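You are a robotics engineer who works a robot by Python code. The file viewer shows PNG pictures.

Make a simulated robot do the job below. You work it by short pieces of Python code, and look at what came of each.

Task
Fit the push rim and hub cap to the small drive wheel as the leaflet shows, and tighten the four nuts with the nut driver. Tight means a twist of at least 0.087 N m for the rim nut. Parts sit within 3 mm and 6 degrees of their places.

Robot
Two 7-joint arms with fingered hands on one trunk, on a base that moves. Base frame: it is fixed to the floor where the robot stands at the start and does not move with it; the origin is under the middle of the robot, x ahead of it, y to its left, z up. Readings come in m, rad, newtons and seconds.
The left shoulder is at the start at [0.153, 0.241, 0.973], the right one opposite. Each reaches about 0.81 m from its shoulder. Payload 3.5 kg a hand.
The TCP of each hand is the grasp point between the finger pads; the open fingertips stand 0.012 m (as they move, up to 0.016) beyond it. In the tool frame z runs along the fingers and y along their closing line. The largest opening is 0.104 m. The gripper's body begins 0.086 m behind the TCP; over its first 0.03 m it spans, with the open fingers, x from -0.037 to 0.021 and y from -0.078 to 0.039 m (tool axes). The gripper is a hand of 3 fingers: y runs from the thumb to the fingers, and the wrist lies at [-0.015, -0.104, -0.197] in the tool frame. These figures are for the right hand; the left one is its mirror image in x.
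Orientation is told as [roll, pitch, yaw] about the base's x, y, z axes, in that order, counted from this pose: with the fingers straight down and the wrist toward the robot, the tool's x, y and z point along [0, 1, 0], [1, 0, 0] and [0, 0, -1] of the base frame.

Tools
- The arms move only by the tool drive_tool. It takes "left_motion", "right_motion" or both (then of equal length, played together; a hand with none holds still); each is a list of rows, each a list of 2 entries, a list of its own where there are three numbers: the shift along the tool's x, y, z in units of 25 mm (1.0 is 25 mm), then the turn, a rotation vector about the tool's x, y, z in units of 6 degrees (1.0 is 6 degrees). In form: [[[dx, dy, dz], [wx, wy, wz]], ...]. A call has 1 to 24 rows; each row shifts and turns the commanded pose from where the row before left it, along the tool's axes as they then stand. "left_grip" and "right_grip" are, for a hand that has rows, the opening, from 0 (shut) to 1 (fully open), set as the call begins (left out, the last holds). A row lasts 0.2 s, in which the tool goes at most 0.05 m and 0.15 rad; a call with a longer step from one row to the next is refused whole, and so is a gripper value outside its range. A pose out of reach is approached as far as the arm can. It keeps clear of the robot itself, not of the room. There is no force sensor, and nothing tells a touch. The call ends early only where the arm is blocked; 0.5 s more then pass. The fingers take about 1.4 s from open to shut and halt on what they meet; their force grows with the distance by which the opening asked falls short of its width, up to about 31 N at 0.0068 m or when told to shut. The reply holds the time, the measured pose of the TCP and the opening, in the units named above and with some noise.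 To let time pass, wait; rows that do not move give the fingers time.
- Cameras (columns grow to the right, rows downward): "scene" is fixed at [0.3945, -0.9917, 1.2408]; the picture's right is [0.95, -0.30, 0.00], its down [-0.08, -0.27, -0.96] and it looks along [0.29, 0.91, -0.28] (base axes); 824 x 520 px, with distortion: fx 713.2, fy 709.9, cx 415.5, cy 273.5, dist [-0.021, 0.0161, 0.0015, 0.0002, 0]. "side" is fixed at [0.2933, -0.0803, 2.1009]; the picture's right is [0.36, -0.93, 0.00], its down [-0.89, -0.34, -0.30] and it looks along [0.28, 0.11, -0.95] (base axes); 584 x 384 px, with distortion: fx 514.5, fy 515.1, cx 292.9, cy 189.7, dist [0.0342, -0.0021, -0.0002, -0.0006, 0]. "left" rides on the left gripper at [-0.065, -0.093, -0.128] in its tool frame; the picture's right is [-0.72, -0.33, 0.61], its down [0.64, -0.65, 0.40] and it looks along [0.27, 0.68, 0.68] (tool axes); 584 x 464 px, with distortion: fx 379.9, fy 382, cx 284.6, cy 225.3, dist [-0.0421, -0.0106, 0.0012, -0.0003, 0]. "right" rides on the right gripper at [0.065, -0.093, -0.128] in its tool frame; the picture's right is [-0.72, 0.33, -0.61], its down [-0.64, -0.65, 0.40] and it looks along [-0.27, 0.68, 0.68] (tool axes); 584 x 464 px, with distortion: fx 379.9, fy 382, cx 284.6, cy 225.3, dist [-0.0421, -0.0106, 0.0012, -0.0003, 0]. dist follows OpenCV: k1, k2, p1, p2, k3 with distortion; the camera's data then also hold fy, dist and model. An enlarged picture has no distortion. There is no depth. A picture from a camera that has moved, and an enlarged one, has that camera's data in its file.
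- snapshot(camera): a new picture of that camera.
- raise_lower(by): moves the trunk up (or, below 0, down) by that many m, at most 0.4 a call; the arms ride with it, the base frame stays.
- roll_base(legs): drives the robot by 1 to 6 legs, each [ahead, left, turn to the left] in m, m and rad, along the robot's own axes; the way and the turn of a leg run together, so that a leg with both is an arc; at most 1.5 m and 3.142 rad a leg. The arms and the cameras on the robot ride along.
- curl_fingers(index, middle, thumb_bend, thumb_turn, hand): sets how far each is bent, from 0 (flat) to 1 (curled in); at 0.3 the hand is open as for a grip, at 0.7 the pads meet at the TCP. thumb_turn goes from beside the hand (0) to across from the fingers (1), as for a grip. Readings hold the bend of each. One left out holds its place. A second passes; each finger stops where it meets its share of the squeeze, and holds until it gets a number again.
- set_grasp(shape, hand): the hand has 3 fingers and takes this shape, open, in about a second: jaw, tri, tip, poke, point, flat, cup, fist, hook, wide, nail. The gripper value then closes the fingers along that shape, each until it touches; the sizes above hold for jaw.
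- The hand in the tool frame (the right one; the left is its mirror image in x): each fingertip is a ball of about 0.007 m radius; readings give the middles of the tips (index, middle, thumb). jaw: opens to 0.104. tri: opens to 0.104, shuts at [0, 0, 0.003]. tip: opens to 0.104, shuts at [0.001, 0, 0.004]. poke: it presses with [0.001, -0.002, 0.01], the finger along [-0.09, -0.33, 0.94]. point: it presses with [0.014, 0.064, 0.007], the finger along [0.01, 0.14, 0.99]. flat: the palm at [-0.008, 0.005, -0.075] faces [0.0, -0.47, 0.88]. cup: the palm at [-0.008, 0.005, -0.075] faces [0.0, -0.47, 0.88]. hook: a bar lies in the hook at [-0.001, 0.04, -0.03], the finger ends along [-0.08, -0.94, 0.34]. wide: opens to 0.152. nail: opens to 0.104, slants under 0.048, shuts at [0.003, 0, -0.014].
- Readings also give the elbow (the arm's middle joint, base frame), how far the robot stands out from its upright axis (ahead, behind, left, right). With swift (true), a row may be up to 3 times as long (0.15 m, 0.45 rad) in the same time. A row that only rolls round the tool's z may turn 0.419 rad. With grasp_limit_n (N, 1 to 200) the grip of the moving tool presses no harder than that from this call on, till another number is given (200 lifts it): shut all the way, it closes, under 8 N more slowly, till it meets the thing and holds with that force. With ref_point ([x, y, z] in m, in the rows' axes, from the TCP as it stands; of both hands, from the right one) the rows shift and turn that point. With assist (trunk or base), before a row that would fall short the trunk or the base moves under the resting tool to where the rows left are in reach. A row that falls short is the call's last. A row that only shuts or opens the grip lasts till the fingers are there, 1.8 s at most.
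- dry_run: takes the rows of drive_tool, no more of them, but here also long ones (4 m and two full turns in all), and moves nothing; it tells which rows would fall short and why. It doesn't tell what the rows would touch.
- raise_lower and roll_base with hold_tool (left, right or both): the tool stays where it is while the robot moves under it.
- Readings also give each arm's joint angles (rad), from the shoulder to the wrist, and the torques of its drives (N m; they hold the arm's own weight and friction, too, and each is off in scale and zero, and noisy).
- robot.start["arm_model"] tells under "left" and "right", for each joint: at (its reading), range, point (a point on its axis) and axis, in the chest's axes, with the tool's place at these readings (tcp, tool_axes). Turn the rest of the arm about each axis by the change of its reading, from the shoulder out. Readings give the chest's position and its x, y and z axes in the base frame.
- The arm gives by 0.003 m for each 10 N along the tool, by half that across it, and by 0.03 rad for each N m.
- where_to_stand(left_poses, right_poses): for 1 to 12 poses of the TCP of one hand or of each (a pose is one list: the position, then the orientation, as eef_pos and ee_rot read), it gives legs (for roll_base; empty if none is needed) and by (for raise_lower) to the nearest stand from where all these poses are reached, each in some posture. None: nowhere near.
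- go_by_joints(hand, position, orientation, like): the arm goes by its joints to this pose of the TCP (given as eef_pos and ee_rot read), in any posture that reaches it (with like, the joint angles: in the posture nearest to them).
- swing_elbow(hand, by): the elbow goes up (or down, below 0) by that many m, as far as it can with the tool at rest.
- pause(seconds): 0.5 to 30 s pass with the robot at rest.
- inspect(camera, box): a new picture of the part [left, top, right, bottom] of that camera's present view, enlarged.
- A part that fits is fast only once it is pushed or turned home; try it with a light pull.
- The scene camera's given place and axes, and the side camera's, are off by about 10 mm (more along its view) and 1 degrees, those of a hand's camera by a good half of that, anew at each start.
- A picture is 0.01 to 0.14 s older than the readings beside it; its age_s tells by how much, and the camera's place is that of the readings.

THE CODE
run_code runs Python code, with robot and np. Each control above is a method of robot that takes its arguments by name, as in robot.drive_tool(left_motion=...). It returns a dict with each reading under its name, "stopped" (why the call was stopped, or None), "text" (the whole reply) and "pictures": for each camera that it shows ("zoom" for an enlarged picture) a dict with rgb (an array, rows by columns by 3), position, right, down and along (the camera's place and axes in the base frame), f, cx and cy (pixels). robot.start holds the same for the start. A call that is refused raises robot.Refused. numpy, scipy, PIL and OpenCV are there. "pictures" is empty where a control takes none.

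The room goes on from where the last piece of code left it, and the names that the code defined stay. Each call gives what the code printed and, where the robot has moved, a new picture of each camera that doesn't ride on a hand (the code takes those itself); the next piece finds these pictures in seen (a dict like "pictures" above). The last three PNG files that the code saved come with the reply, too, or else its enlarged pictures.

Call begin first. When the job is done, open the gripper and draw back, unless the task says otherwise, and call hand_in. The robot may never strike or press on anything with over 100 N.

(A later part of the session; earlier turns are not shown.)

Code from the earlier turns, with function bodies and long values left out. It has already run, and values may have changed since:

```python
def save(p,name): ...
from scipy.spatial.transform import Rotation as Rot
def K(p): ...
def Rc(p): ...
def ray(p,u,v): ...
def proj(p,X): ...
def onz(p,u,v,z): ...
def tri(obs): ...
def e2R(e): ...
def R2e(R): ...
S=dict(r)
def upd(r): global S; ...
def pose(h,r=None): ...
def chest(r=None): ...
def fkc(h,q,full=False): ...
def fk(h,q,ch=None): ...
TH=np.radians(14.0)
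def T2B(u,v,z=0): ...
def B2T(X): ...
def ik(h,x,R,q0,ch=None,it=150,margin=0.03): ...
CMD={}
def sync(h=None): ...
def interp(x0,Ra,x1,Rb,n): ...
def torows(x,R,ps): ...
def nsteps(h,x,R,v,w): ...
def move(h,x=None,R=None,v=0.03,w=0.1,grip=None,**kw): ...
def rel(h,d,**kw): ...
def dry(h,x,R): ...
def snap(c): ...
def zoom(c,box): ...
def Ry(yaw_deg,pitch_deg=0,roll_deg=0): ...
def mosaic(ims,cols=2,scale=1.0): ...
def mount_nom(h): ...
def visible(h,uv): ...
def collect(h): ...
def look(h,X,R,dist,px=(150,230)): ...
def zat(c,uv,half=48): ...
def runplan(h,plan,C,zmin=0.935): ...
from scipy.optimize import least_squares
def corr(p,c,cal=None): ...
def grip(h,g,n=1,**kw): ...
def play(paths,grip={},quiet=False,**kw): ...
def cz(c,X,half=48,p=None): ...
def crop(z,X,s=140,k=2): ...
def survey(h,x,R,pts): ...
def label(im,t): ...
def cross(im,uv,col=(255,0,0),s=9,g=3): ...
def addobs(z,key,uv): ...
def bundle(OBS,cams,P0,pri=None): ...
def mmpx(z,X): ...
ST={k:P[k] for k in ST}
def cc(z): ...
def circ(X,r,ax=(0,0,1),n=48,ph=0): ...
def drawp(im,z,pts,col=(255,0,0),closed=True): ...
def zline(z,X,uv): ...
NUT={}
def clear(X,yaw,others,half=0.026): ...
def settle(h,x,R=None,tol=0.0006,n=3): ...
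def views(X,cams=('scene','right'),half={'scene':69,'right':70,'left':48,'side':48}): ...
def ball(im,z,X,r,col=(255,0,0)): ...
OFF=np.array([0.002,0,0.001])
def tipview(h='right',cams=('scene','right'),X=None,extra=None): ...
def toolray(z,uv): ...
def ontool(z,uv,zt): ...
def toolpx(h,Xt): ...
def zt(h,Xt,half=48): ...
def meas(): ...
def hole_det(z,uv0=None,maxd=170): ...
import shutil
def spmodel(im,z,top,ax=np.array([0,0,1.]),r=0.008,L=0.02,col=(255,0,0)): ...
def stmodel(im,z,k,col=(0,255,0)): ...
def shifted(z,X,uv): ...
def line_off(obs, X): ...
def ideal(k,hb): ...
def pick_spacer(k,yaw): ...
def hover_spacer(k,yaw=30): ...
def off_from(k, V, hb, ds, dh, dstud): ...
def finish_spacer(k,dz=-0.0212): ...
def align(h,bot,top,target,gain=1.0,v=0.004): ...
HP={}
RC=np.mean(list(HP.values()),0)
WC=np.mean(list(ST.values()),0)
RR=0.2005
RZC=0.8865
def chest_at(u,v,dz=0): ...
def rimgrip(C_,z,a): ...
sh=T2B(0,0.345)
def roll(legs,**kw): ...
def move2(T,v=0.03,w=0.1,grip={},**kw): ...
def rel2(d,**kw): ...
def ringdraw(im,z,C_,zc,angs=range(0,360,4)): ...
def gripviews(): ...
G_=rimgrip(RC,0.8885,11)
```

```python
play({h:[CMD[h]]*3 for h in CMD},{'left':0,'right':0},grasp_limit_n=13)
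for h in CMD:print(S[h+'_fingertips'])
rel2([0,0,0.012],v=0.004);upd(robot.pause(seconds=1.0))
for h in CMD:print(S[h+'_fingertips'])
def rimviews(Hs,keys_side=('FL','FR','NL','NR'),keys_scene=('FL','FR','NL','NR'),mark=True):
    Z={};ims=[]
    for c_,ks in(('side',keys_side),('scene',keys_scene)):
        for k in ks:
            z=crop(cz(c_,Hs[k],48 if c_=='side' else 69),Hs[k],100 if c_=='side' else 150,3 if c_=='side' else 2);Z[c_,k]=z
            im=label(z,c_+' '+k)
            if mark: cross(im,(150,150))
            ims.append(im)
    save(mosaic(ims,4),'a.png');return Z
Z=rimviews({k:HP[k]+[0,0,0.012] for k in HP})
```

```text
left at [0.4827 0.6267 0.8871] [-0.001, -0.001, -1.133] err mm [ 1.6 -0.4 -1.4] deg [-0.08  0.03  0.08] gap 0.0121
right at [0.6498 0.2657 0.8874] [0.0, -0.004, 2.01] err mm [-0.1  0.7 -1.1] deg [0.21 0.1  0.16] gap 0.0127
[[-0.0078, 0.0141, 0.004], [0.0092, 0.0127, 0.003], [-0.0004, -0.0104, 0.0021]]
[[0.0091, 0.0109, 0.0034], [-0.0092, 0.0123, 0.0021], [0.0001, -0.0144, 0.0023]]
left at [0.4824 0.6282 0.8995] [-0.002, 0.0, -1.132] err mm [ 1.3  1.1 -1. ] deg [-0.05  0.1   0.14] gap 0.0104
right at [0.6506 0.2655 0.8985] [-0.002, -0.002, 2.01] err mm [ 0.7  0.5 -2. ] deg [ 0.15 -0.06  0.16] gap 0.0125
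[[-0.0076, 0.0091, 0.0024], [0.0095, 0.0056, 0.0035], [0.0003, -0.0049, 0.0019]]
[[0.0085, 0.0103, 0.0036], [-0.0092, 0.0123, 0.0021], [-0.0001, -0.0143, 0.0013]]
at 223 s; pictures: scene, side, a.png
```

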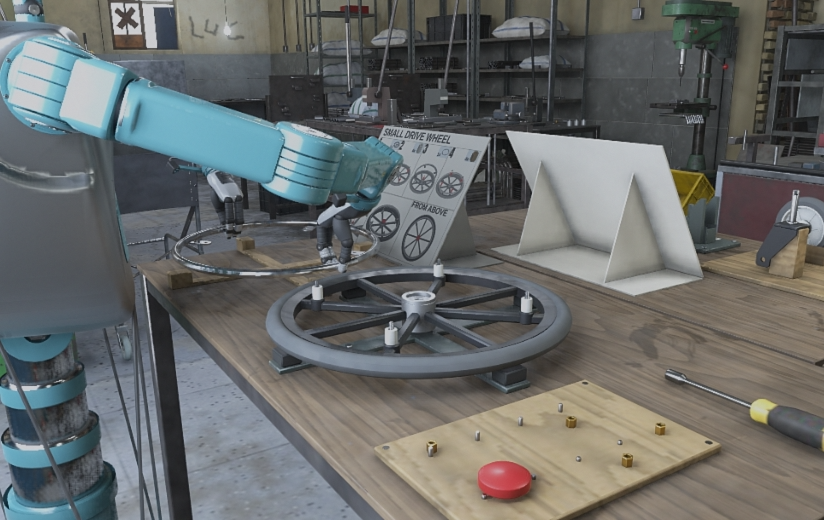

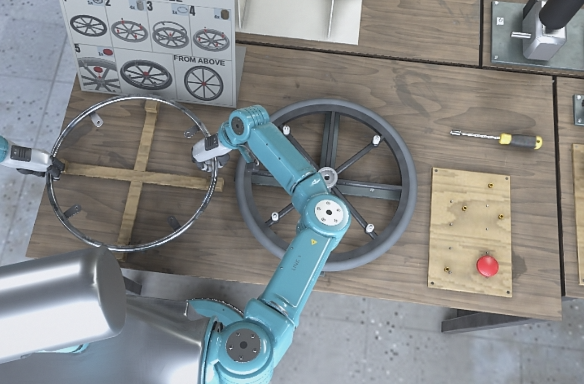

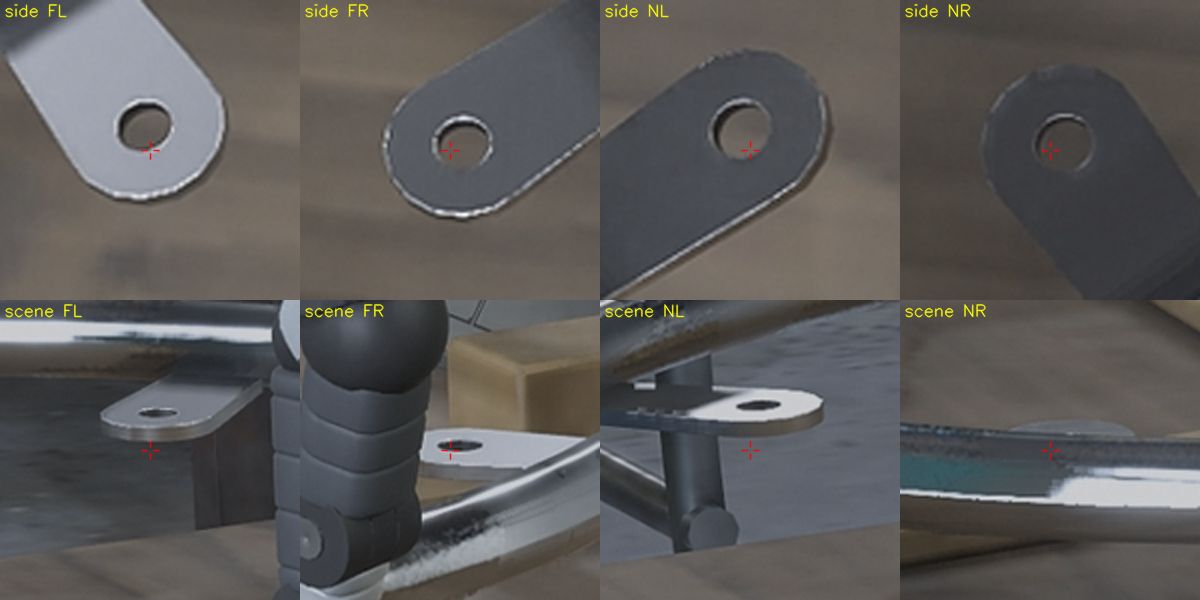

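```python
def gripviews2():
    ims=[]
    for h in['left','right']:
        x,R=pose(h);ims.append(zt(h,[0,0,-0.005],90));ims.append(crop(cz('scene',x+[0,0,0.01],69),x+[0,0,0.01],231,2))
    save(mosaic(ims,2,0.85),'a.png')
upd(robot.pause(seconds=2.0))
for h in CMD:print(S[h+'_fingertips'],S[h+'_finger_gap'],S[h+'_bend'])
gripviews2()
```

```text
[[-0.0076, 0.0091, 0.0024], [0.0095, 0.0056, 0.0035], [0.0003, -0.0049, 0.0019]] 0.0037 [0.7, 0.71, 0.72, 1.0]
[[0.0085, 0.0103, 0.0036], [-0.0092, 0.0123, 0.0021], [-0.0001, -0.0143, 0.0013]] 0.0121 [0.67, 0.67, 0.64, 1.0]
at 225 s; pictures: scene, side, a.png
```

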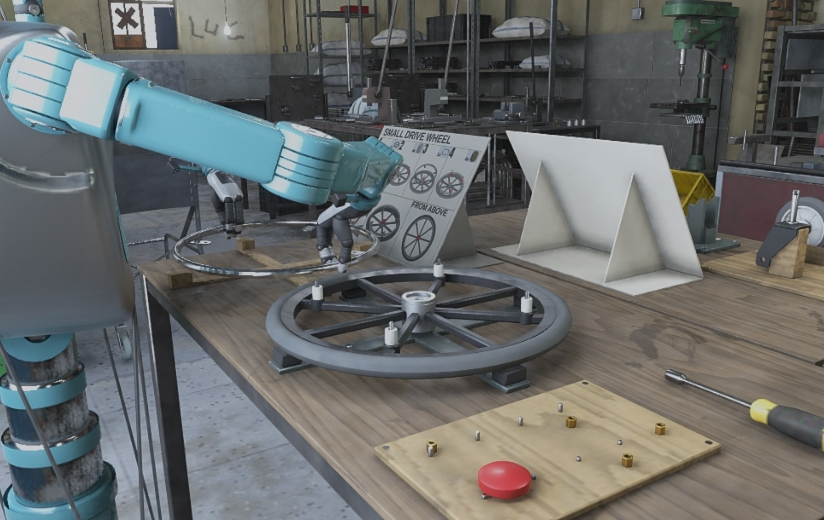

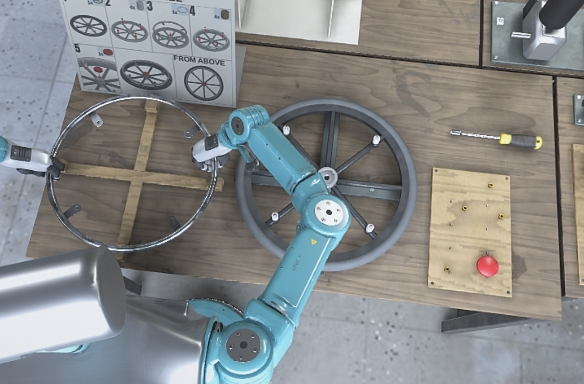

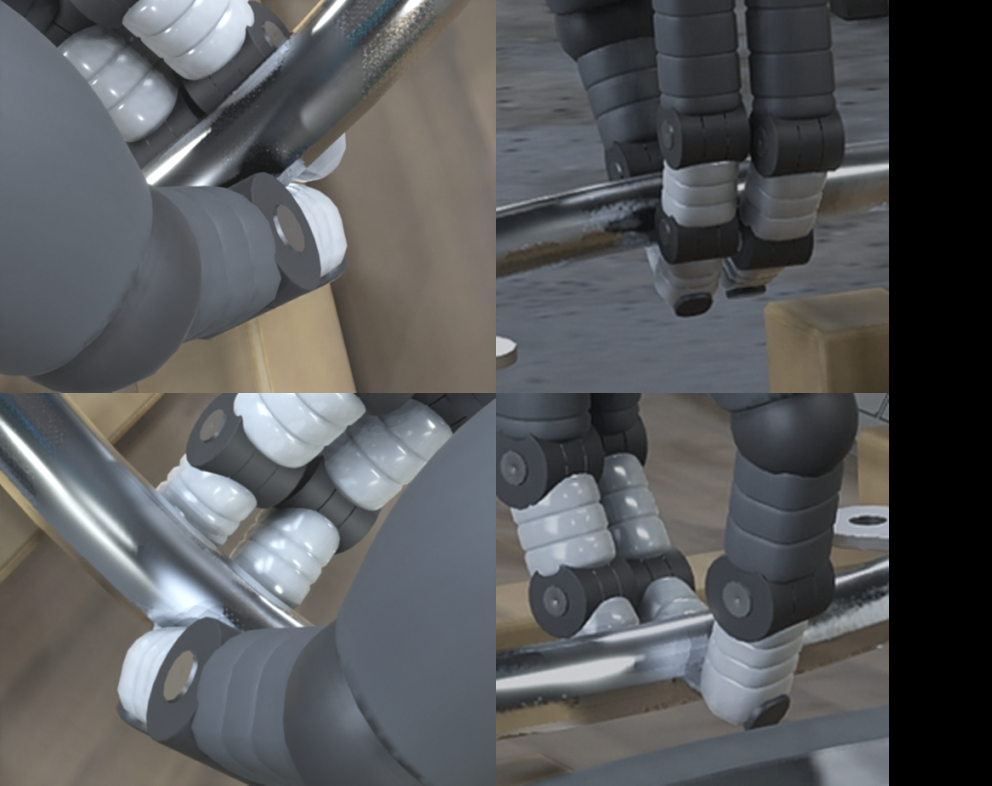

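```python
HL={k:T2B(su*0.1148,sv*0.1148) for k,(su,sv) in{'FL':(1,1),'FR':(1,-1),'NL':(-1,1),'NR':(-1,-1)}.items()}
def fitrim(obs,c0):
    def res(x):
        R=Rot.from_rotvec(x[3:]).as_matrix();out=[]
        for q,k,uv in obs:
            X=x[:3]+R@HL[k];o,d=ray(q,*uv);out+=list(np.cross(X-o,d)*1e3)
        return np.array(out)
    s=least_squares(res,np.r_[c0,0,0,0],x_scale=1e-3);print('rim centre',s.x[:3],'rot deg (table axes)',np.degrees(B2T(s.x[3:])).round(2),'rms',s.fun.std().round(2));return s.x[:3],Rot.from_rotvec(s.x[3:]).as_matrix()
pk={('side','FL'):(146,125),('side','FR'):(163,142),('side','NL'):(142,128),('side','NR'):(164,142),('scene','FL'):(157,112),('scene','FR'):(160,145),('scene','NL'):(158,105)}
c_,R_=fitrim([(cc(Z[k]),k[1],uv) for k,uv in pk.items()],RC)
def rimmove(c0,Ra,c1,Rb=np.eye(3),**kw):
    dR=Rb@Ra.T;return move2({h:(c1+dR@(CMD[h][0]-c0),dR@CMD[h][1]) for h in CMD},**kw)
rimmove(c_,R_,c_+[0,0,0.02],v=0.005,w=0.02);c_=c_+[0,0,0.02]
rel2([0,0,0.975-c_[2]],v=0.01);c_[2]=0.975
for h in CMD:print(S[h+'_fingertips'],S[h+'_finger_gap'])
Z=rimviews({k:c_+HL[k] for k in HL})
```

```text
rim centre [0.5667 0.4451 0.897 ] rot deg (table axes) [1.71 0.16 0.15] rms 0.13
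left at [0.4842 0.6281 0.913 ] [-0.005, -0.029, -1.135] err mm [ 2.6  0.8 -1.5] deg [-0.    0.13  0.12] gap 0.0037
right at [0.6497 0.2658 0.9272] [0.009, 0.026, 2.006] err mm [0.3 0.8 0.8] deg [0.06 0.41 0.08] gap 0.0121
left at [0.4847 0.6289 0.9729] [-0.003, -0.029, -1.135] err mm [3.1 1.6 0.5] deg [0.04 0.03 0.12] gap 0.0036
right at [0.6514 0.2647 0.9834] [0.009, 0.026, 2.006] err mm [ 2.  -0.3 -1. ] deg [0.06 0.41 0.08] gap 0.0121
[[-0.0076, 0.0091, 0.0024], [0.0095, 0.0056, 0.0035], [0.0001, -0.0041, 0.0025]] 0.0036
[[0.0085, 0.0103, 0.0036], [-0.0092, 0.0123, 0.0021], [0.001, -0.0141, 0.0022]] 0.0121
at 229 s; pictures: scene, side, a.png
```

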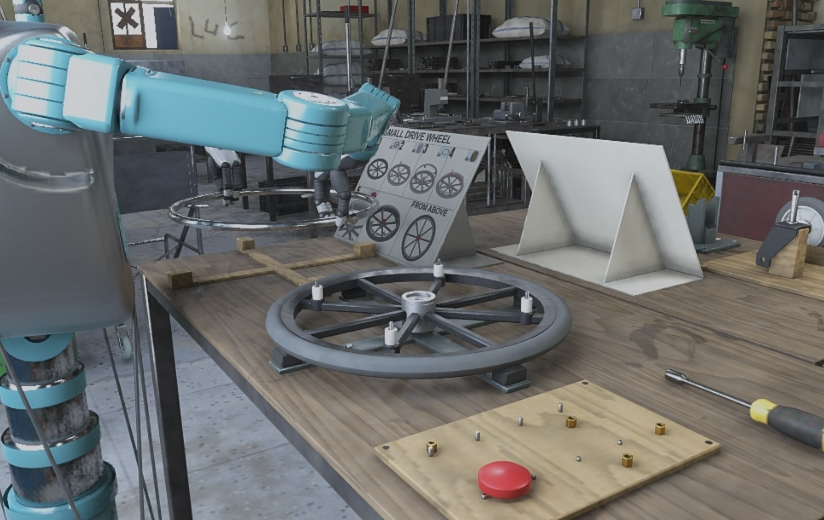

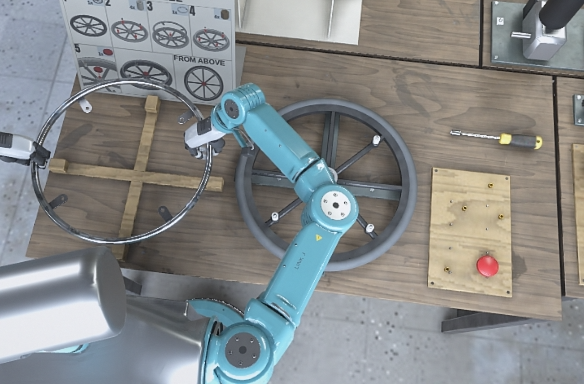

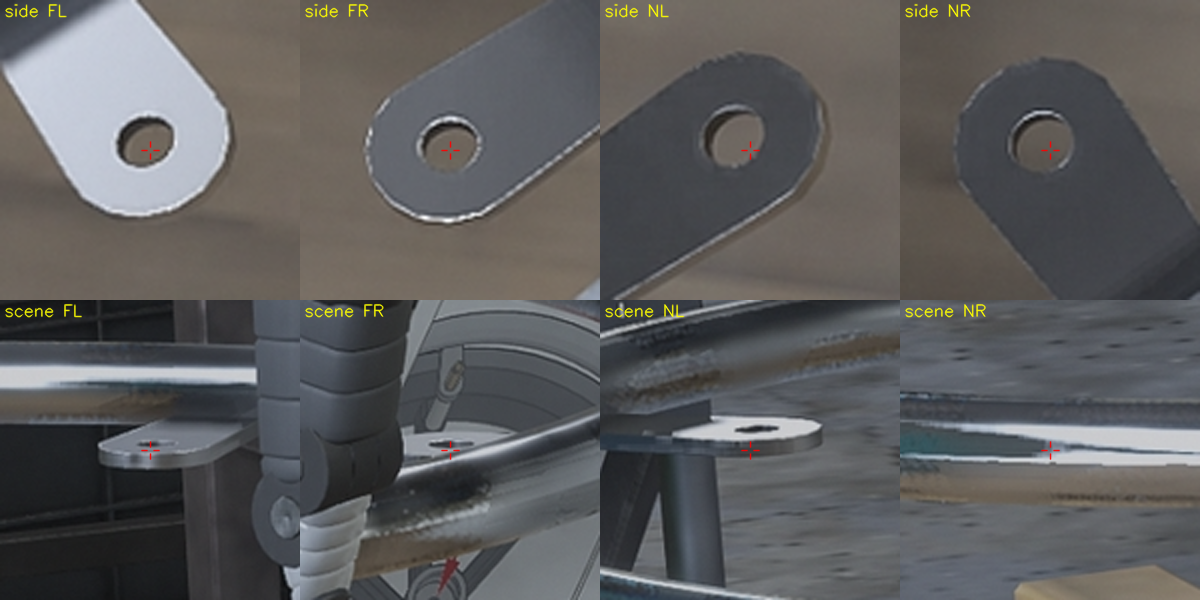

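```python
pk={('side','FL'):(145,140),('side','FR'):(149,144),('side','NL'):(132,135),('side','NR'):(141,141),('scene','FL'):(156,143),('scene','FR'):(151,143),('scene','NL'):(157,129)}
c_,R_=fitrim([(cc(Z[k]),k[1],uv) for k,uv in pk.items()],c_)
rel2(T2B(0,-0.13),v=0.012);c_=c_+T2B(0,-0.13)
for h in CMD:print(S[h+'_fingertips'],S[h+'_finger_gap'])
b0=np.array(S['robot x, y, heading'])
roll([[0,-0.175,0],[0,-0.177,0]])
b1=np.array(S['robot x, y, heading']);dR=Rot.from_rotvec([0,0,b1[2]-b0[2]]).as_matrix();c_=np.r_[b1[:2],0]+dR@(c_-np.r_[b0[:2],0]);print(B2T(c_),B2T(WC))
for h in CMD:print(S[h+'_fingertips'],S[h+'_finger_gap'])
Z=rimviews({k:c_+HL[k] for k in HL})
```

```text
rim centre [0.5674 0.4458 0.9772] rot deg (table axes) [ 0.12  0.5  -0.18] rms 0.17
left at [0.5144 0.5004 0.971 ] [-0.003, -0.028, -1.135] err mm [ 1.4 -0.8 -1.4] deg [0.1  0.05 0.12] gap 0.001
right at [0.6834 0.1374 0.9842] [0.009, 0.026, 2.006] err mm [ 2.6 -1.4 -0.2] deg [0.06 0.41 0.08] gap 0.0122
[[-0.0076, 0.0091, 0.0024], [0.0081, 0.0045, 0.0021], [-0.0006, -0.0049, 0.002]] 0.001
[[0.0085, 0.0103, 0.0036], [-0.0092, 0.0123, 0.0021], [0.001, -0.0141, 0.0022]] 0.0122
base [ 0.2002 -0.1866] -0.08 None chest axes: [[0.9649, 0.2405, -0.105], [-0.2418, 0.9703, 0.0003], [0.1019, 0.0251, 0.9945]]
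left [-1.2 -5.1 -0.9]
right [-1.7 -4.7 -0.8]
[ 0.6639 -0.1913  0.9772] [ 0.6919 -0.1845  0.9287]
[[-0.0086, 0.0082, 0.0033], [0.0091, 0.0041, 0.0013], [-0.0006, -0.0049, 0.002]] 0.0017
[[0.0085, 0.0103, 0.0036], [-0.0091, 0.012, 0.0044], [-0.0009, -0.0156, 0.0015]] 0.0116
at 235 s; pictures: scene, side, a.png
```

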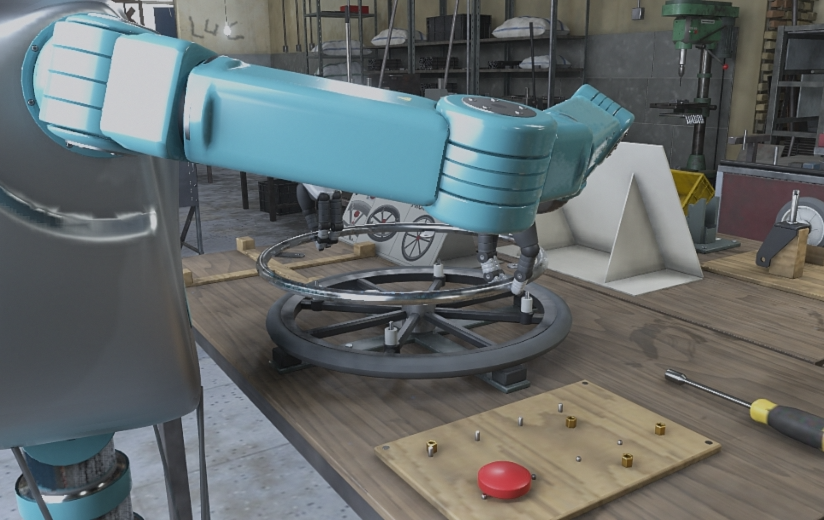

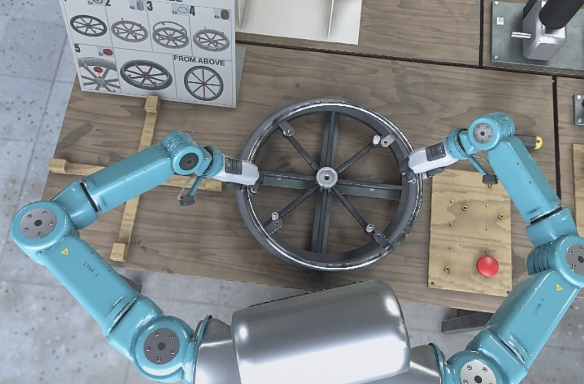

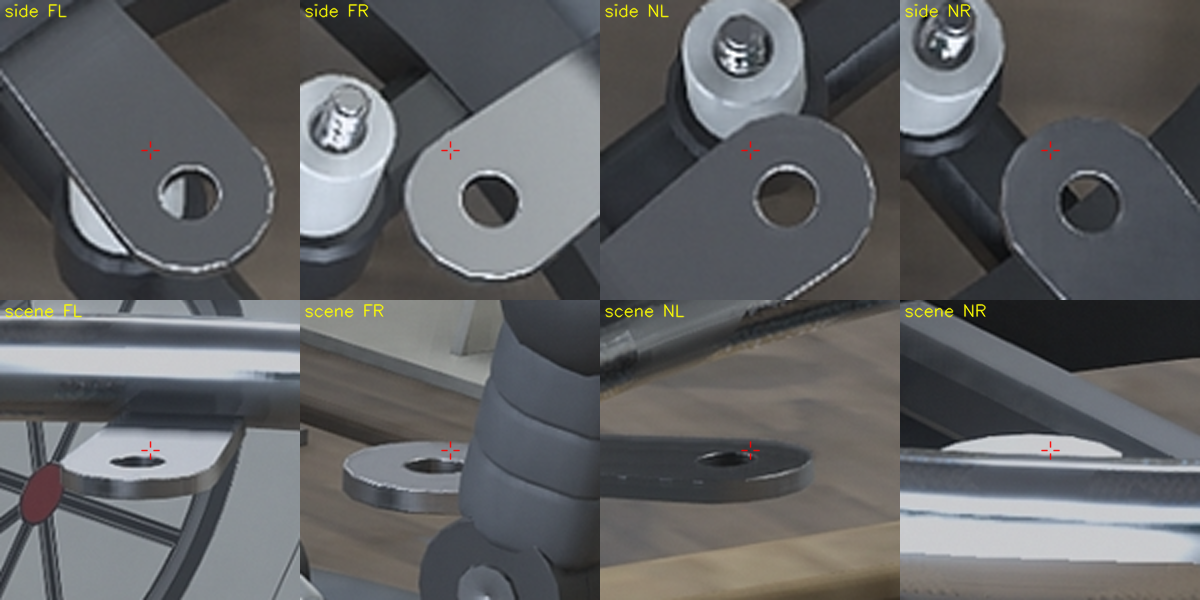

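```python
pk={('side','FL'):(190,193),('side','FR'):(190,198),('side','NL'):(186,198),('side','NR'):(188,202),('scene','FL'):(137,161),('scene','FR'):(136,165),('scene','NL'):(125,158)}
c_,R_=fitrim([(cc(Z[k]),k[1],uv) for k,uv in pk.items()],c_)
c1=np.r_[WC[:2],0.965];rimmove(c_,R_,c1,v=0.008);rel2([0,0,-0.025],v=0.006);c_=c1+[0,0,-0.025]
for h in CMD:print(S[h+'_fingertips'],S[h+'_finger_gap'])
Z=rimviews({k:np.r_[ST[k][:2],c_[2]] for k in HL})
```

```text
rim centre [ 0.6859 -0.0316  0.9778] rot deg (table axes) [-0.03  0.13 -0.15] rms 0.15
left at [0.6326 0.1733 0.9596] [-0.006, -0.03, -1.147] err mm [-2.5 -3.3 -0. ] deg [-0.14  0.28 -0.43] gap 0.0019
right at [ 0.7975 -0.1912  0.9708] [0.007, 0.027, 2.0] err mm [-4.5 -5.1 -0.7] deg [-0.01  0.4  -0.12] gap 0.0112
left at [0.6338 0.1737 0.9347] [-0.006, -0.03, -1.147] err mm [-1.3 -2.9  0.1] deg [-0.14  0.28 -0.43] gap 0.0019
right at [ 0.7986 -0.1912  0.9461] [0.007, 0.027, 2.0] err mm [-3.4 -5.1 -0.4] deg [-0.01  0.4  -0.12] gap 0.0111
[[-0.0078, 0.0086, 0.0031], [0.0091, 0.0041, 0.0013], [0.0, -0.0044, 0.0025]] 0.0019
[[0.0091, 0.0105, 0.0036], [-0.0091, 0.012, 0.0044], [0.0001, -0.0148, 0.0028]] 0.0111
at 238 s; pictures: scene, side, a.png
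```

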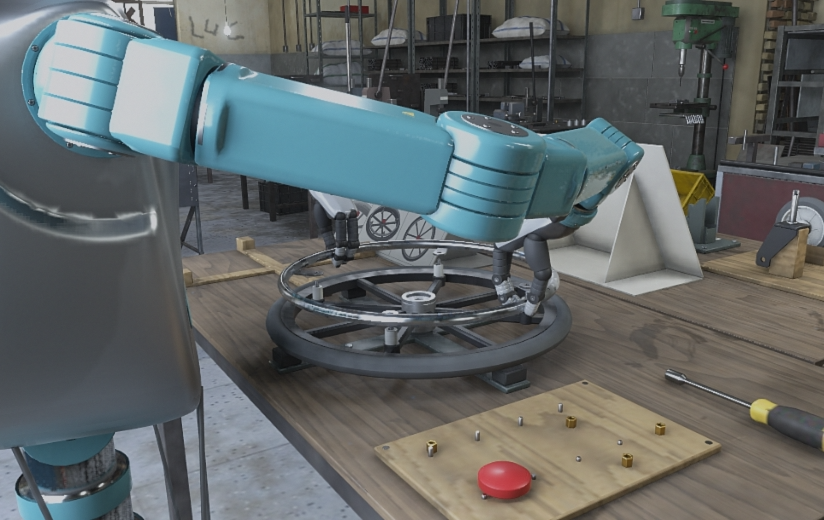

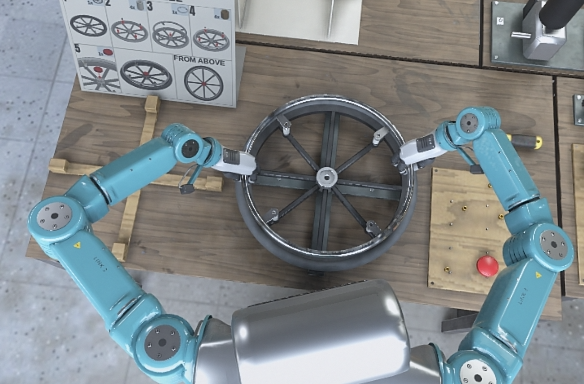

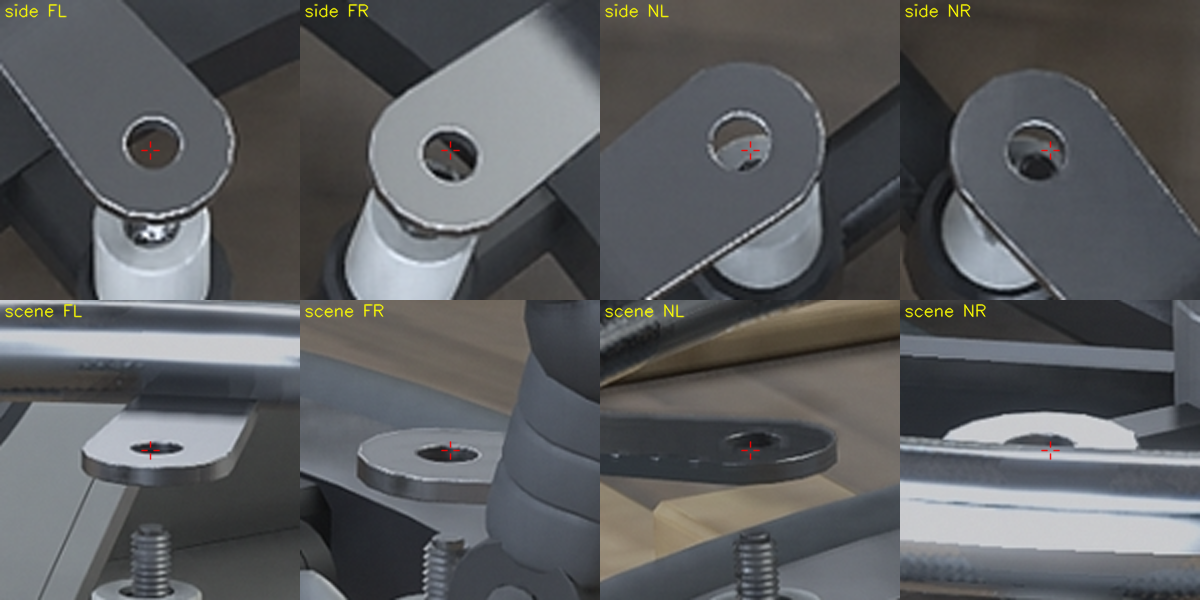

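```python
pk={('side','FL'):(153,144),('side','FR'):(148,154),('side','NL'):(140,142),('side','NR'):(136,149),('scene','FL'):(156,148),('scene','FR'):(147,153),('scene','NL'):(152,139),('scene','NR'):(140,144)}
c_,R_=fitrim([(cc(Z[k]),k[1],uv) for k,uv in pk.items()],c_)
def fitstuds():
    A=np.array([HL[k] for k in HL]);B=np.array([ST[k]-WC for k in HL]);R,_=Rot.align_vectors(B,A);return R.as_matrix()
RW=fitstuds();print(np.degrees(Rot.from_matrix(RW).as_rotvec()))
c1=np.r_[WC[:2],0.934];rimmove(c_,R_,c1,RW,v=0.003);c_=c1
Z=rimviews({k:np.r_[ST[k][:2],c_[2]] for k in HL})
```

```text
rim centre [ 0.7162 -0.0105  0.9402] rot deg (table axes) [ 0.15  0.22 -0.29] rms 0.17
[-0.1225  0.0171  0.0352]
left at [0.6318 0.1728 0.9272] [0.0, -0.035, -1.142] err mm [-2.1 -2.2 -0.2] deg [-0.05  0.08 -0.46] gap 0.0018
right at [ 0.801  -0.1921  0.9422] [0.003, 0.032, 2.007] err mm [-1.7 -5.3  0.9] deg [ 0.04  0.31 -0.04] gap 0.0111
at 239 s; pictures: scene, side, a.png
```

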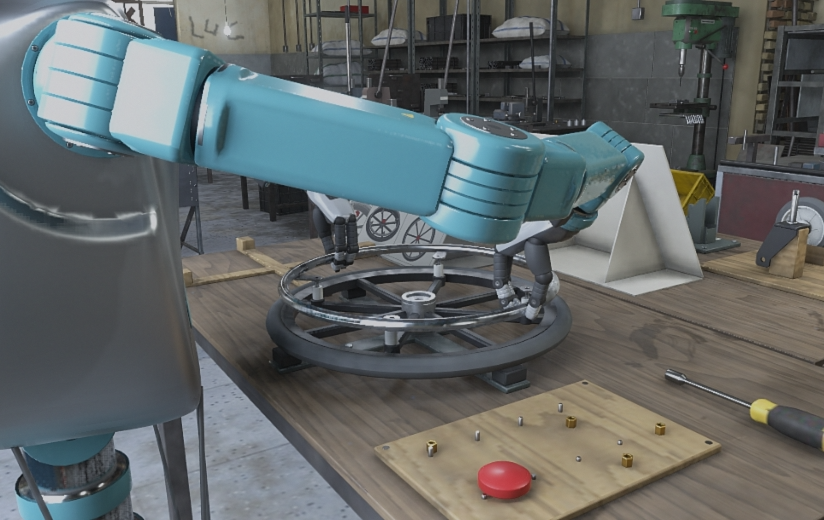

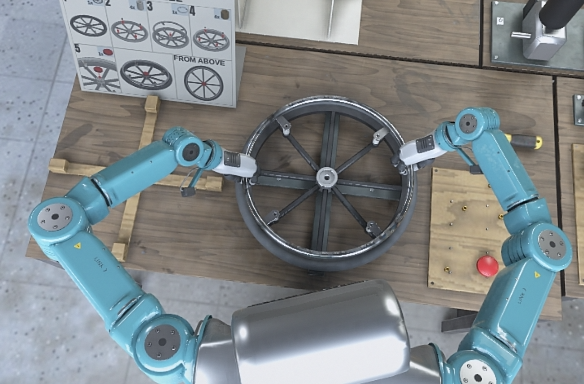

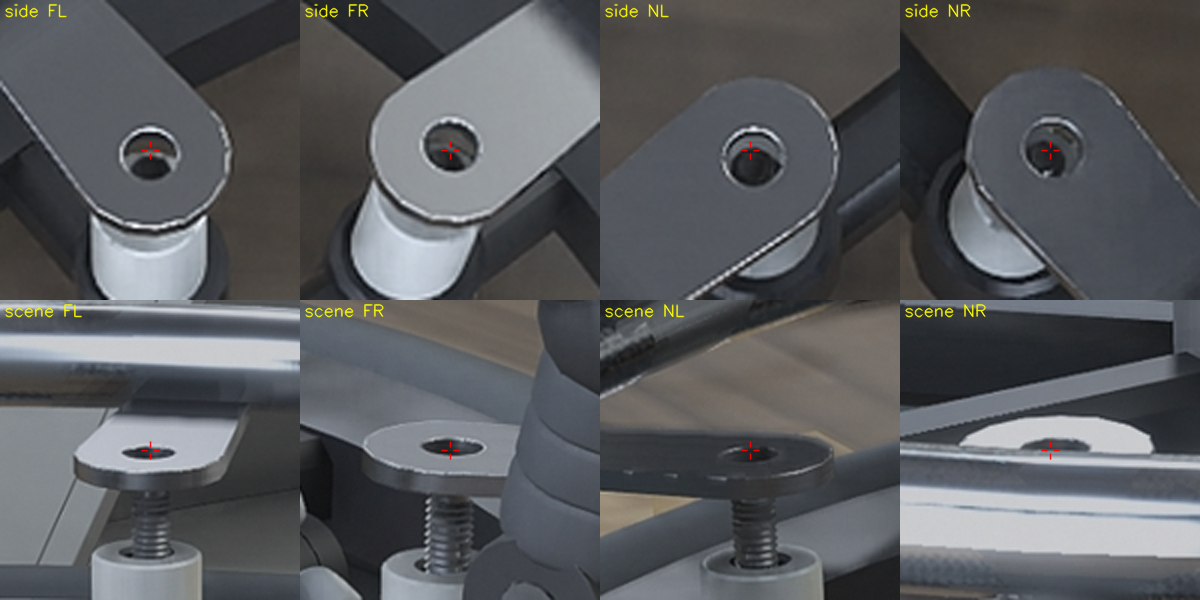

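```python
pk={('side','FL'):(149,154),('side','FR'):(150,146),('side','NL'):(154,156),('side','NR'):(153,147),('scene','FL'):(149,153),('scene','FR'):(152,146),('scene','NL'):(148,154),('scene','NR'):(157,147)}
c_,R_=fitrim([(cc(Z[k]),k[1],uv) for k,uv in pk.items()],c_)
c1=np.r_[WC[:2],0.933];rimmove(c_,R_,c1,RW,v=0.003,quiet=True)
rel2([0,0,-0.006],v=0.0015);c_=c1+[0,0,-0.006]
Z=rimviews({k:np.r_[ST[k][:2],c_[2]] for k in HL})
```

```text
rim centre [ 0.716  -0.0118  0.9341] rot deg (table axes) [-0.17  0.04  0.21] rms 0.16
left at [0.6331 0.1721 0.9196] [0.0, -0.035, -1.142] err mm [-1.3 -3.3 -0.9] deg [-0.1   0.06 -0.29] gap 0.0021
right at [ 0.7989 -0.1924  0.9339] [0.001, 0.032, 2.007] err mm [-3.3 -5.5 -0.1] deg [0.03 0.19 0.14] gap 0.0111
at 241 s; pictures: scene, side, a.png
```

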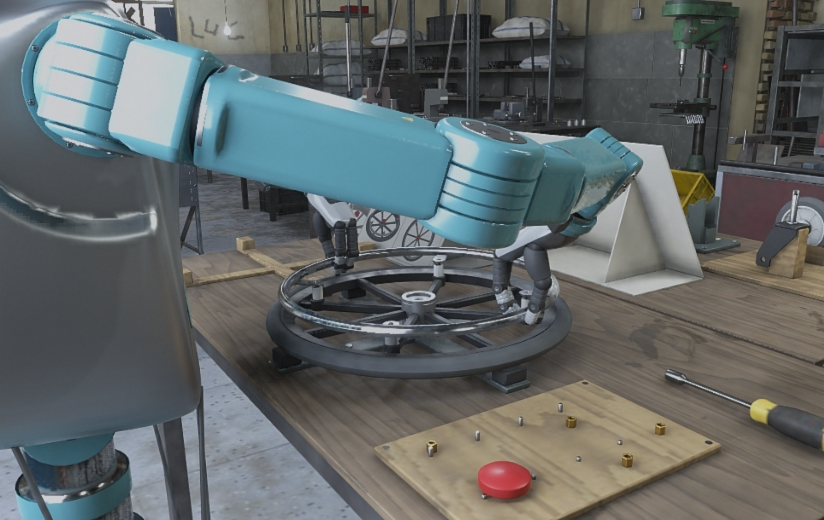

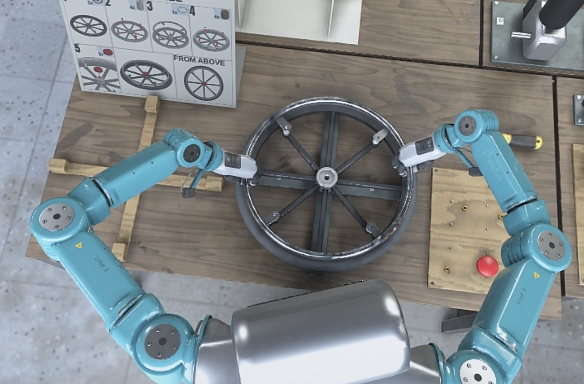

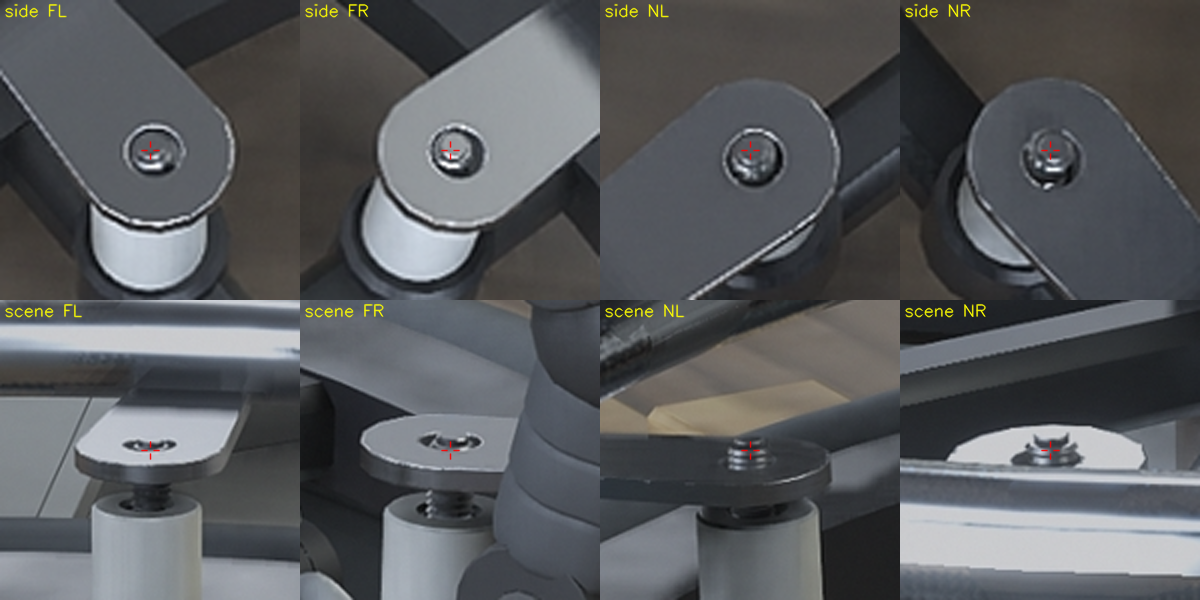

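```python
rel2(T2B(0.0002,0.0007,0),quiet=True)
rel2([0,0,-0.0058],v=0.0015);c_=np.r_[WC[:2],0.922]
for h in CMD:print(S[h+'_fingertips'],S[h+'_finger_gap'])
Z=rimviews({k:np.r_[ST[k][:2],c_[2]] for k in HL})
```

```text
left at [0.6316 0.171  0.9144] [0.002, -0.035, -1.144] err mm [-2.8 -5.1 -0.3] deg [-0.05 -0.04 -0.4 ] gap 0.0009
right at [ 0.8005 -0.1918  0.9281] [0.003, 0.032, 2.005] err mm [-1.7 -5.6 -0.1] deg [-0.02  0.29  0.02] gap 0.0076
[[-0.0079, 0.0063, 0.0023], [0.0095, 0.0027, 0.0008], [0.0011, -0.0021, 0.0015]] 0.0009
[[0.0092, 0.0086, 0.0041], [-0.0094, 0.0105, 0.003], [0.0004, -0.0115, 0.0023]] 0.0076
at 243 s; pictures: scene, side, a.png
```

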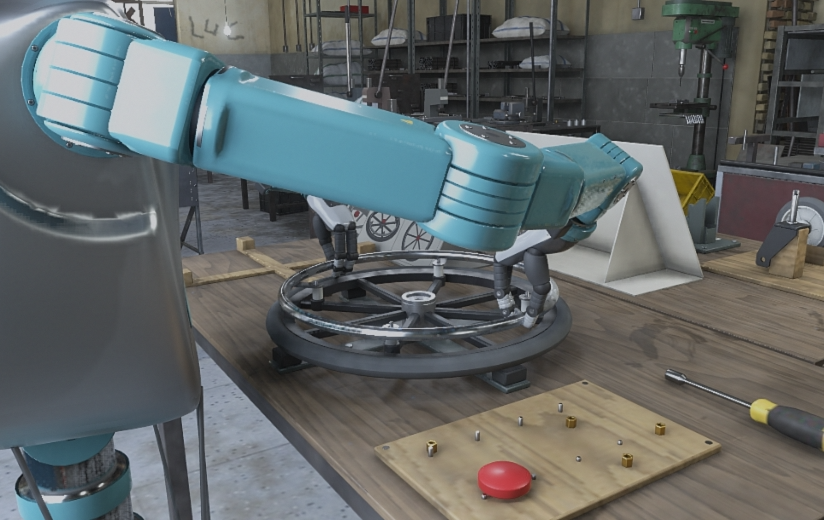

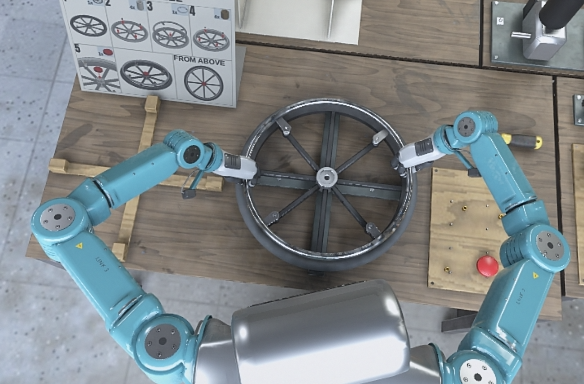

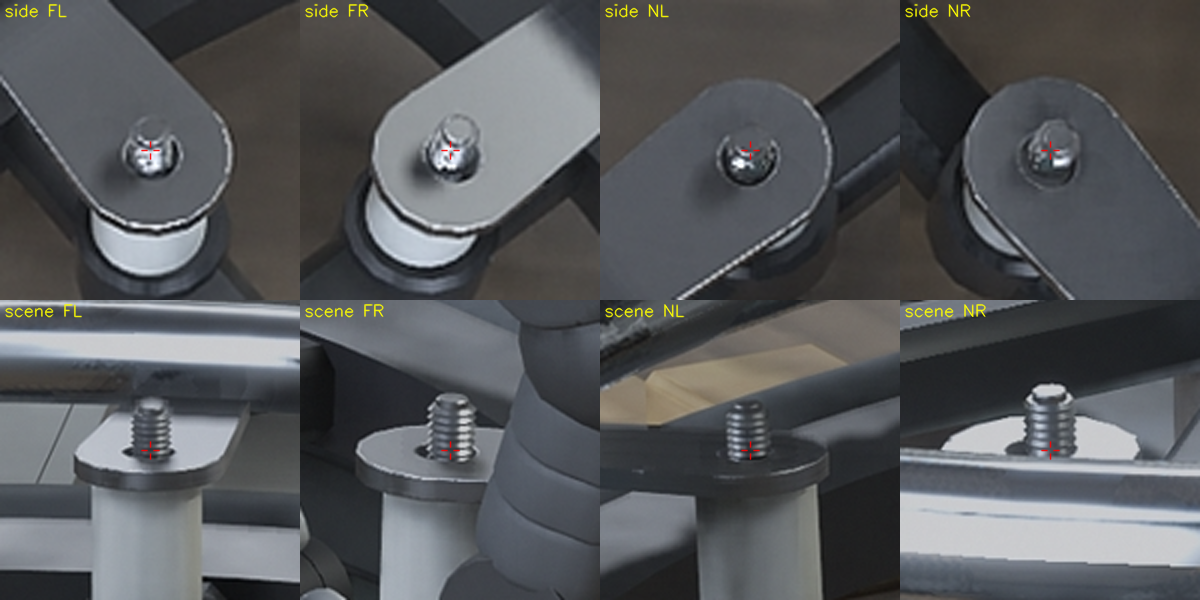

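```python
play({h:[CMD[h]] for h in CMD},{'left':0.42,'right':0.42});upd(robot.pause(seconds=0.5))
for h in CMD:print(S[h+'_fingertips'],S[h+'_finger_gap'])
rel2([0,0,0.04],v=0.01);rel2([0,0,0.06]);sync()
Z=rimviews({k:np.r_[ST[k][:2],0.9215] for k in HL})
```

```text
left at [0.6307 0.1722 0.9134] [0.004, -0.035, -1.145] err mm [-3.7 -3.9 -1.3] deg [-0.   -0.15 -0.45] gap 0.0445
right at [ 0.8006 -0.1919  0.928 ] [0.003, 0.032, 2.005] err mm [-1.6 -5.7 -0.2] deg [-0.02  0.29  0.02] gap 0.0432
[[-0.0081, 0.0274, 0.005], [0.0099, 0.0288, 0.0045], [0.0004, -0.0303, 0.0034]] 0.0442
[[0.0086, 0.0293, 0.004], [-0.0085, 0.029, 0.0036], [0.0004, -0.0301, 0.0029]] 0.0432
left at [0.6322 0.1723 0.9535] [0.004, -0.035, -1.145] err mm [-2.2 -3.8 -1.2] deg [-0.   -0.15 -0.45] gap 0.0442
right at [ 0.8002 -0.1922  0.9678] [0.003, 0.032, 2.005] err mm [-2.  -6.  -0.4] deg [-0.02  0.29  0.02] gap 0.0432
left at [0.6324 0.171  1.0146] [0.003, -0.035, -1.145] err mm [-2.  -5.1 -0.1] deg [-0.03 -0.09 -0.45] gap 0.0442
right at [ 0.8014 -0.1913  1.0252] [0.001, 0.032, 2.007] err mm [-0.8 -5.1 -3. ] deg [0.03 0.19 0.14] gap 0.0432
at 249 s; pictures: scene, side, a.png
```

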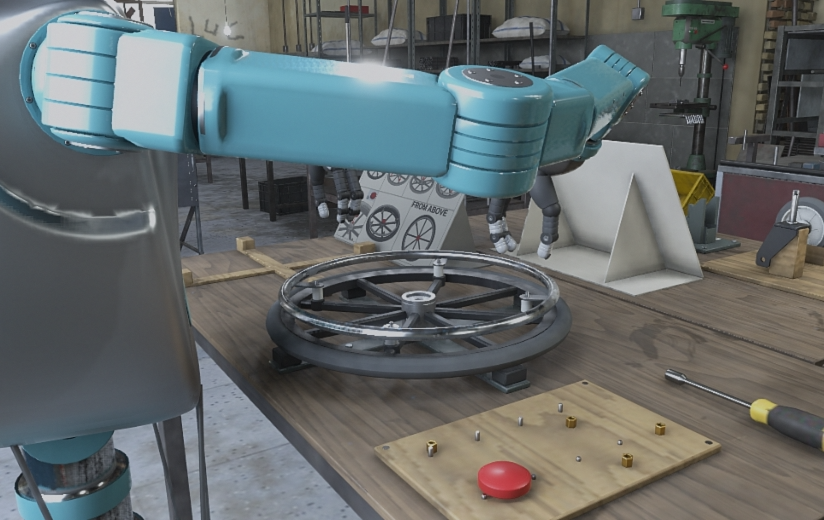

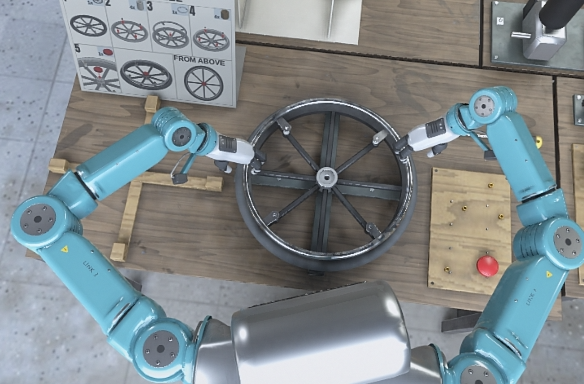

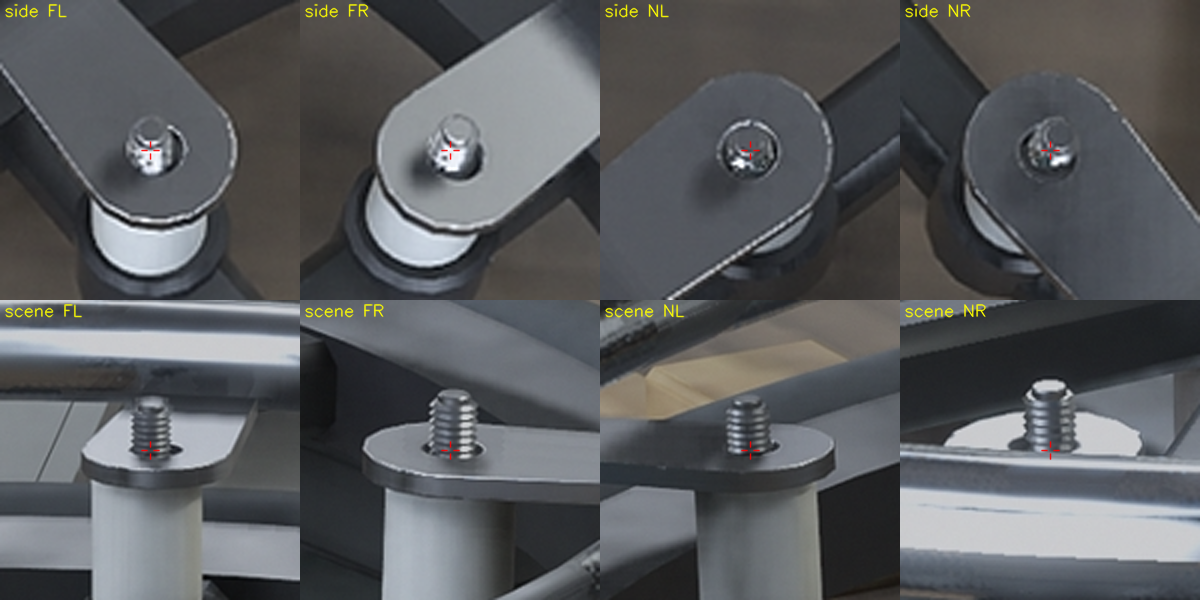

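```python
move('left',T2B(0.60,0.16,1.10),Ry(-40))
upd(robot.set_grasp(shape='tip',hand='right'))
Rg=Ry(8.75);G=np.array([0.0025,-0.0005,0])
move('right',np.r_[NUT[1][0][:2],1.0],Rg,grip=0.24);print(S['right_fingertips'])
move('right',NUT[1][0]+[0,0,0.03]-Rg@G,Rg,v=0.02);move('right',NUT[1][0]+[0,0,0.016]-Rg@G,Rg,v=0.005)
def hexpts(X,ph,r=0.00577,R=np.eye(3)): return X+np.array([[r*np.cos(ph+i*np.pi/3),r*np.sin(ph+i*np.pi/3),0] for i in range(6)])@R.T
def nutdraw(im,z,top,ph,col=(255,0,0)):
    drawp(im,z,hexpts(top,ph),col);drawp(im,z,hexpts(top-[0,0,0.01],ph),col)
def tipsdraw(im,z,h='right',idx=(0,2)):
    x,R=pose(h)
    for i in idx: ball(im,z,x+R@(np.array(S[h+'_fingertips'][i])+OFF),0.007,(0,255,0))
V=tipview(X=NUT[1][0]+[0,0,0.005],extra=lambda im,z:(nutdraw(im,z,*NUT[1]),tipsdraw(im,z)))
```

```text
left at [0.5405 0.301  1.0982] [-0.004, 0.005, -0.447] err mm [-3.   0.6 -1.8] deg [-0.08  0.36  0.39] gap 0.044
right at [ 0.8572 -0.404   1.003 ] [0.005, 0.002, 0.396] err mm [-2.6  1.8  3. ] deg [ 0.22  0.22 -0.06] gap 0.0264
[[0.0002, 0.0185, 0.0043], [-0.0088, -0.0037, -0.0467], [0.0002, -0.0202, 0.003]]
right at [ 0.8592 -0.4065  0.9016] [0.004, 0.002, 0.399] err mm [-2.1  1.4  3.2] deg [0.17 0.19 0.11] gap 0.0259
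right at [ 0.8592 -0.4098  0.8878] [0.001, 0.003, 0.396] err mm [-2.1 -1.9  3.4] deg [-0.01  0.18 -0.06] gap 0.0259
at 258 s; pictures: scene, side, a.png
```

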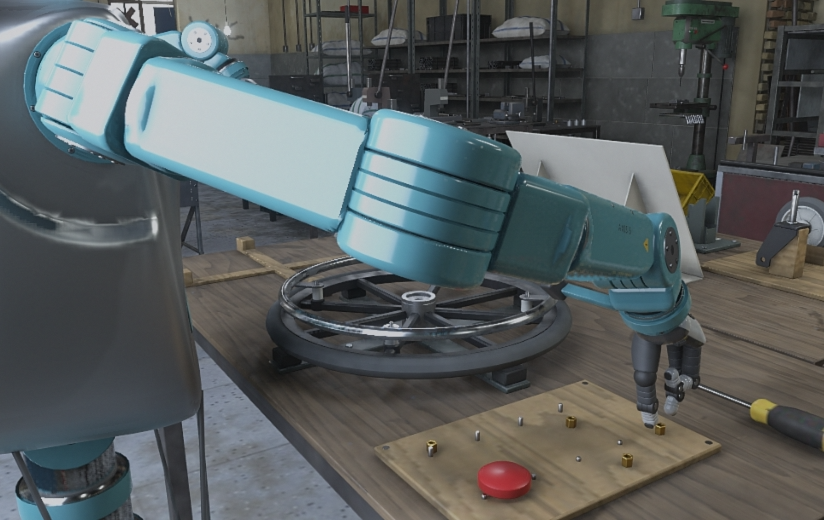

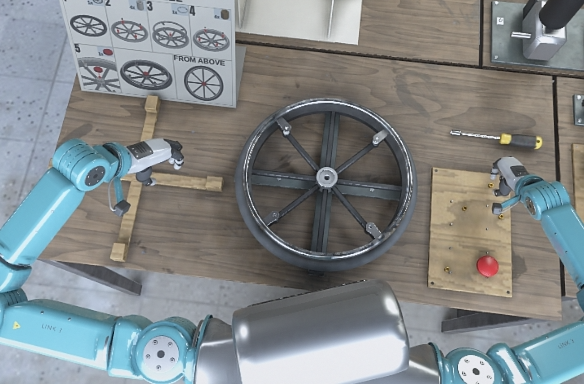

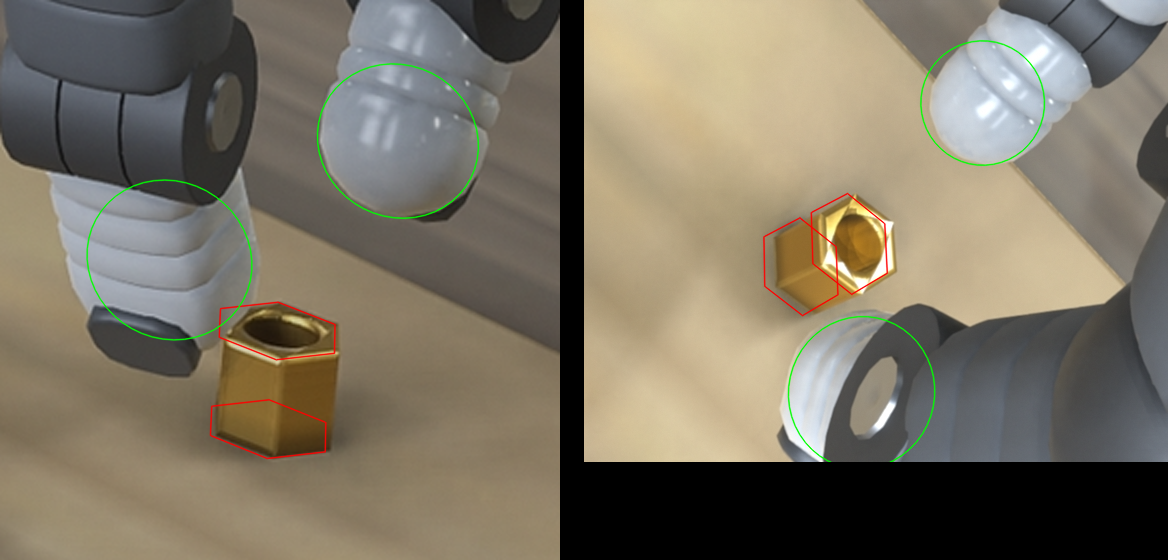

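```python
def rebias(h,d): CMD[h]=(CMD[h][0]+np.array(d),CMD[h][1])
rebias('right',[-0.0022,0.0,0.003])
G=np.array([0.0024,-0.001,0.003])
move('right',NUT[1][0]+[0,0,0.006]-Rg@G,Rg,v=0.004);move('right',NUT[1][0]+[0,0,0.0002]-Rg@G,Rg,v=0.002)
print(S['right_fingertips'])
V=tipview(X=NUT[1][0]+[0,0,0.0],extra=lambda im,z:(nutdraw(im,z,*NUT[1]),tipsdraw(im,z)))
```

```text
right at [ 0.8605 -0.4071  0.8781] [0.0, 0.004, 0.398] err mm [-1.2  0.5  0.7] deg [-0.09  0.21  0.05] gap 0.0259
right at [ 0.8618 -0.4077  0.8719] [0.0, 0.002, 0.398] err mm [ 0.1 -0.1  0.3] deg [-0.04  0.11  0.05] gap 0.0264
[[0.0002, 0.0185, 0.0043], [-0.0088, -0.0037, -0.0467], [0.0002, -0.0202, 0.003]]
at 260 s; pictures: scene, side, a.png
```

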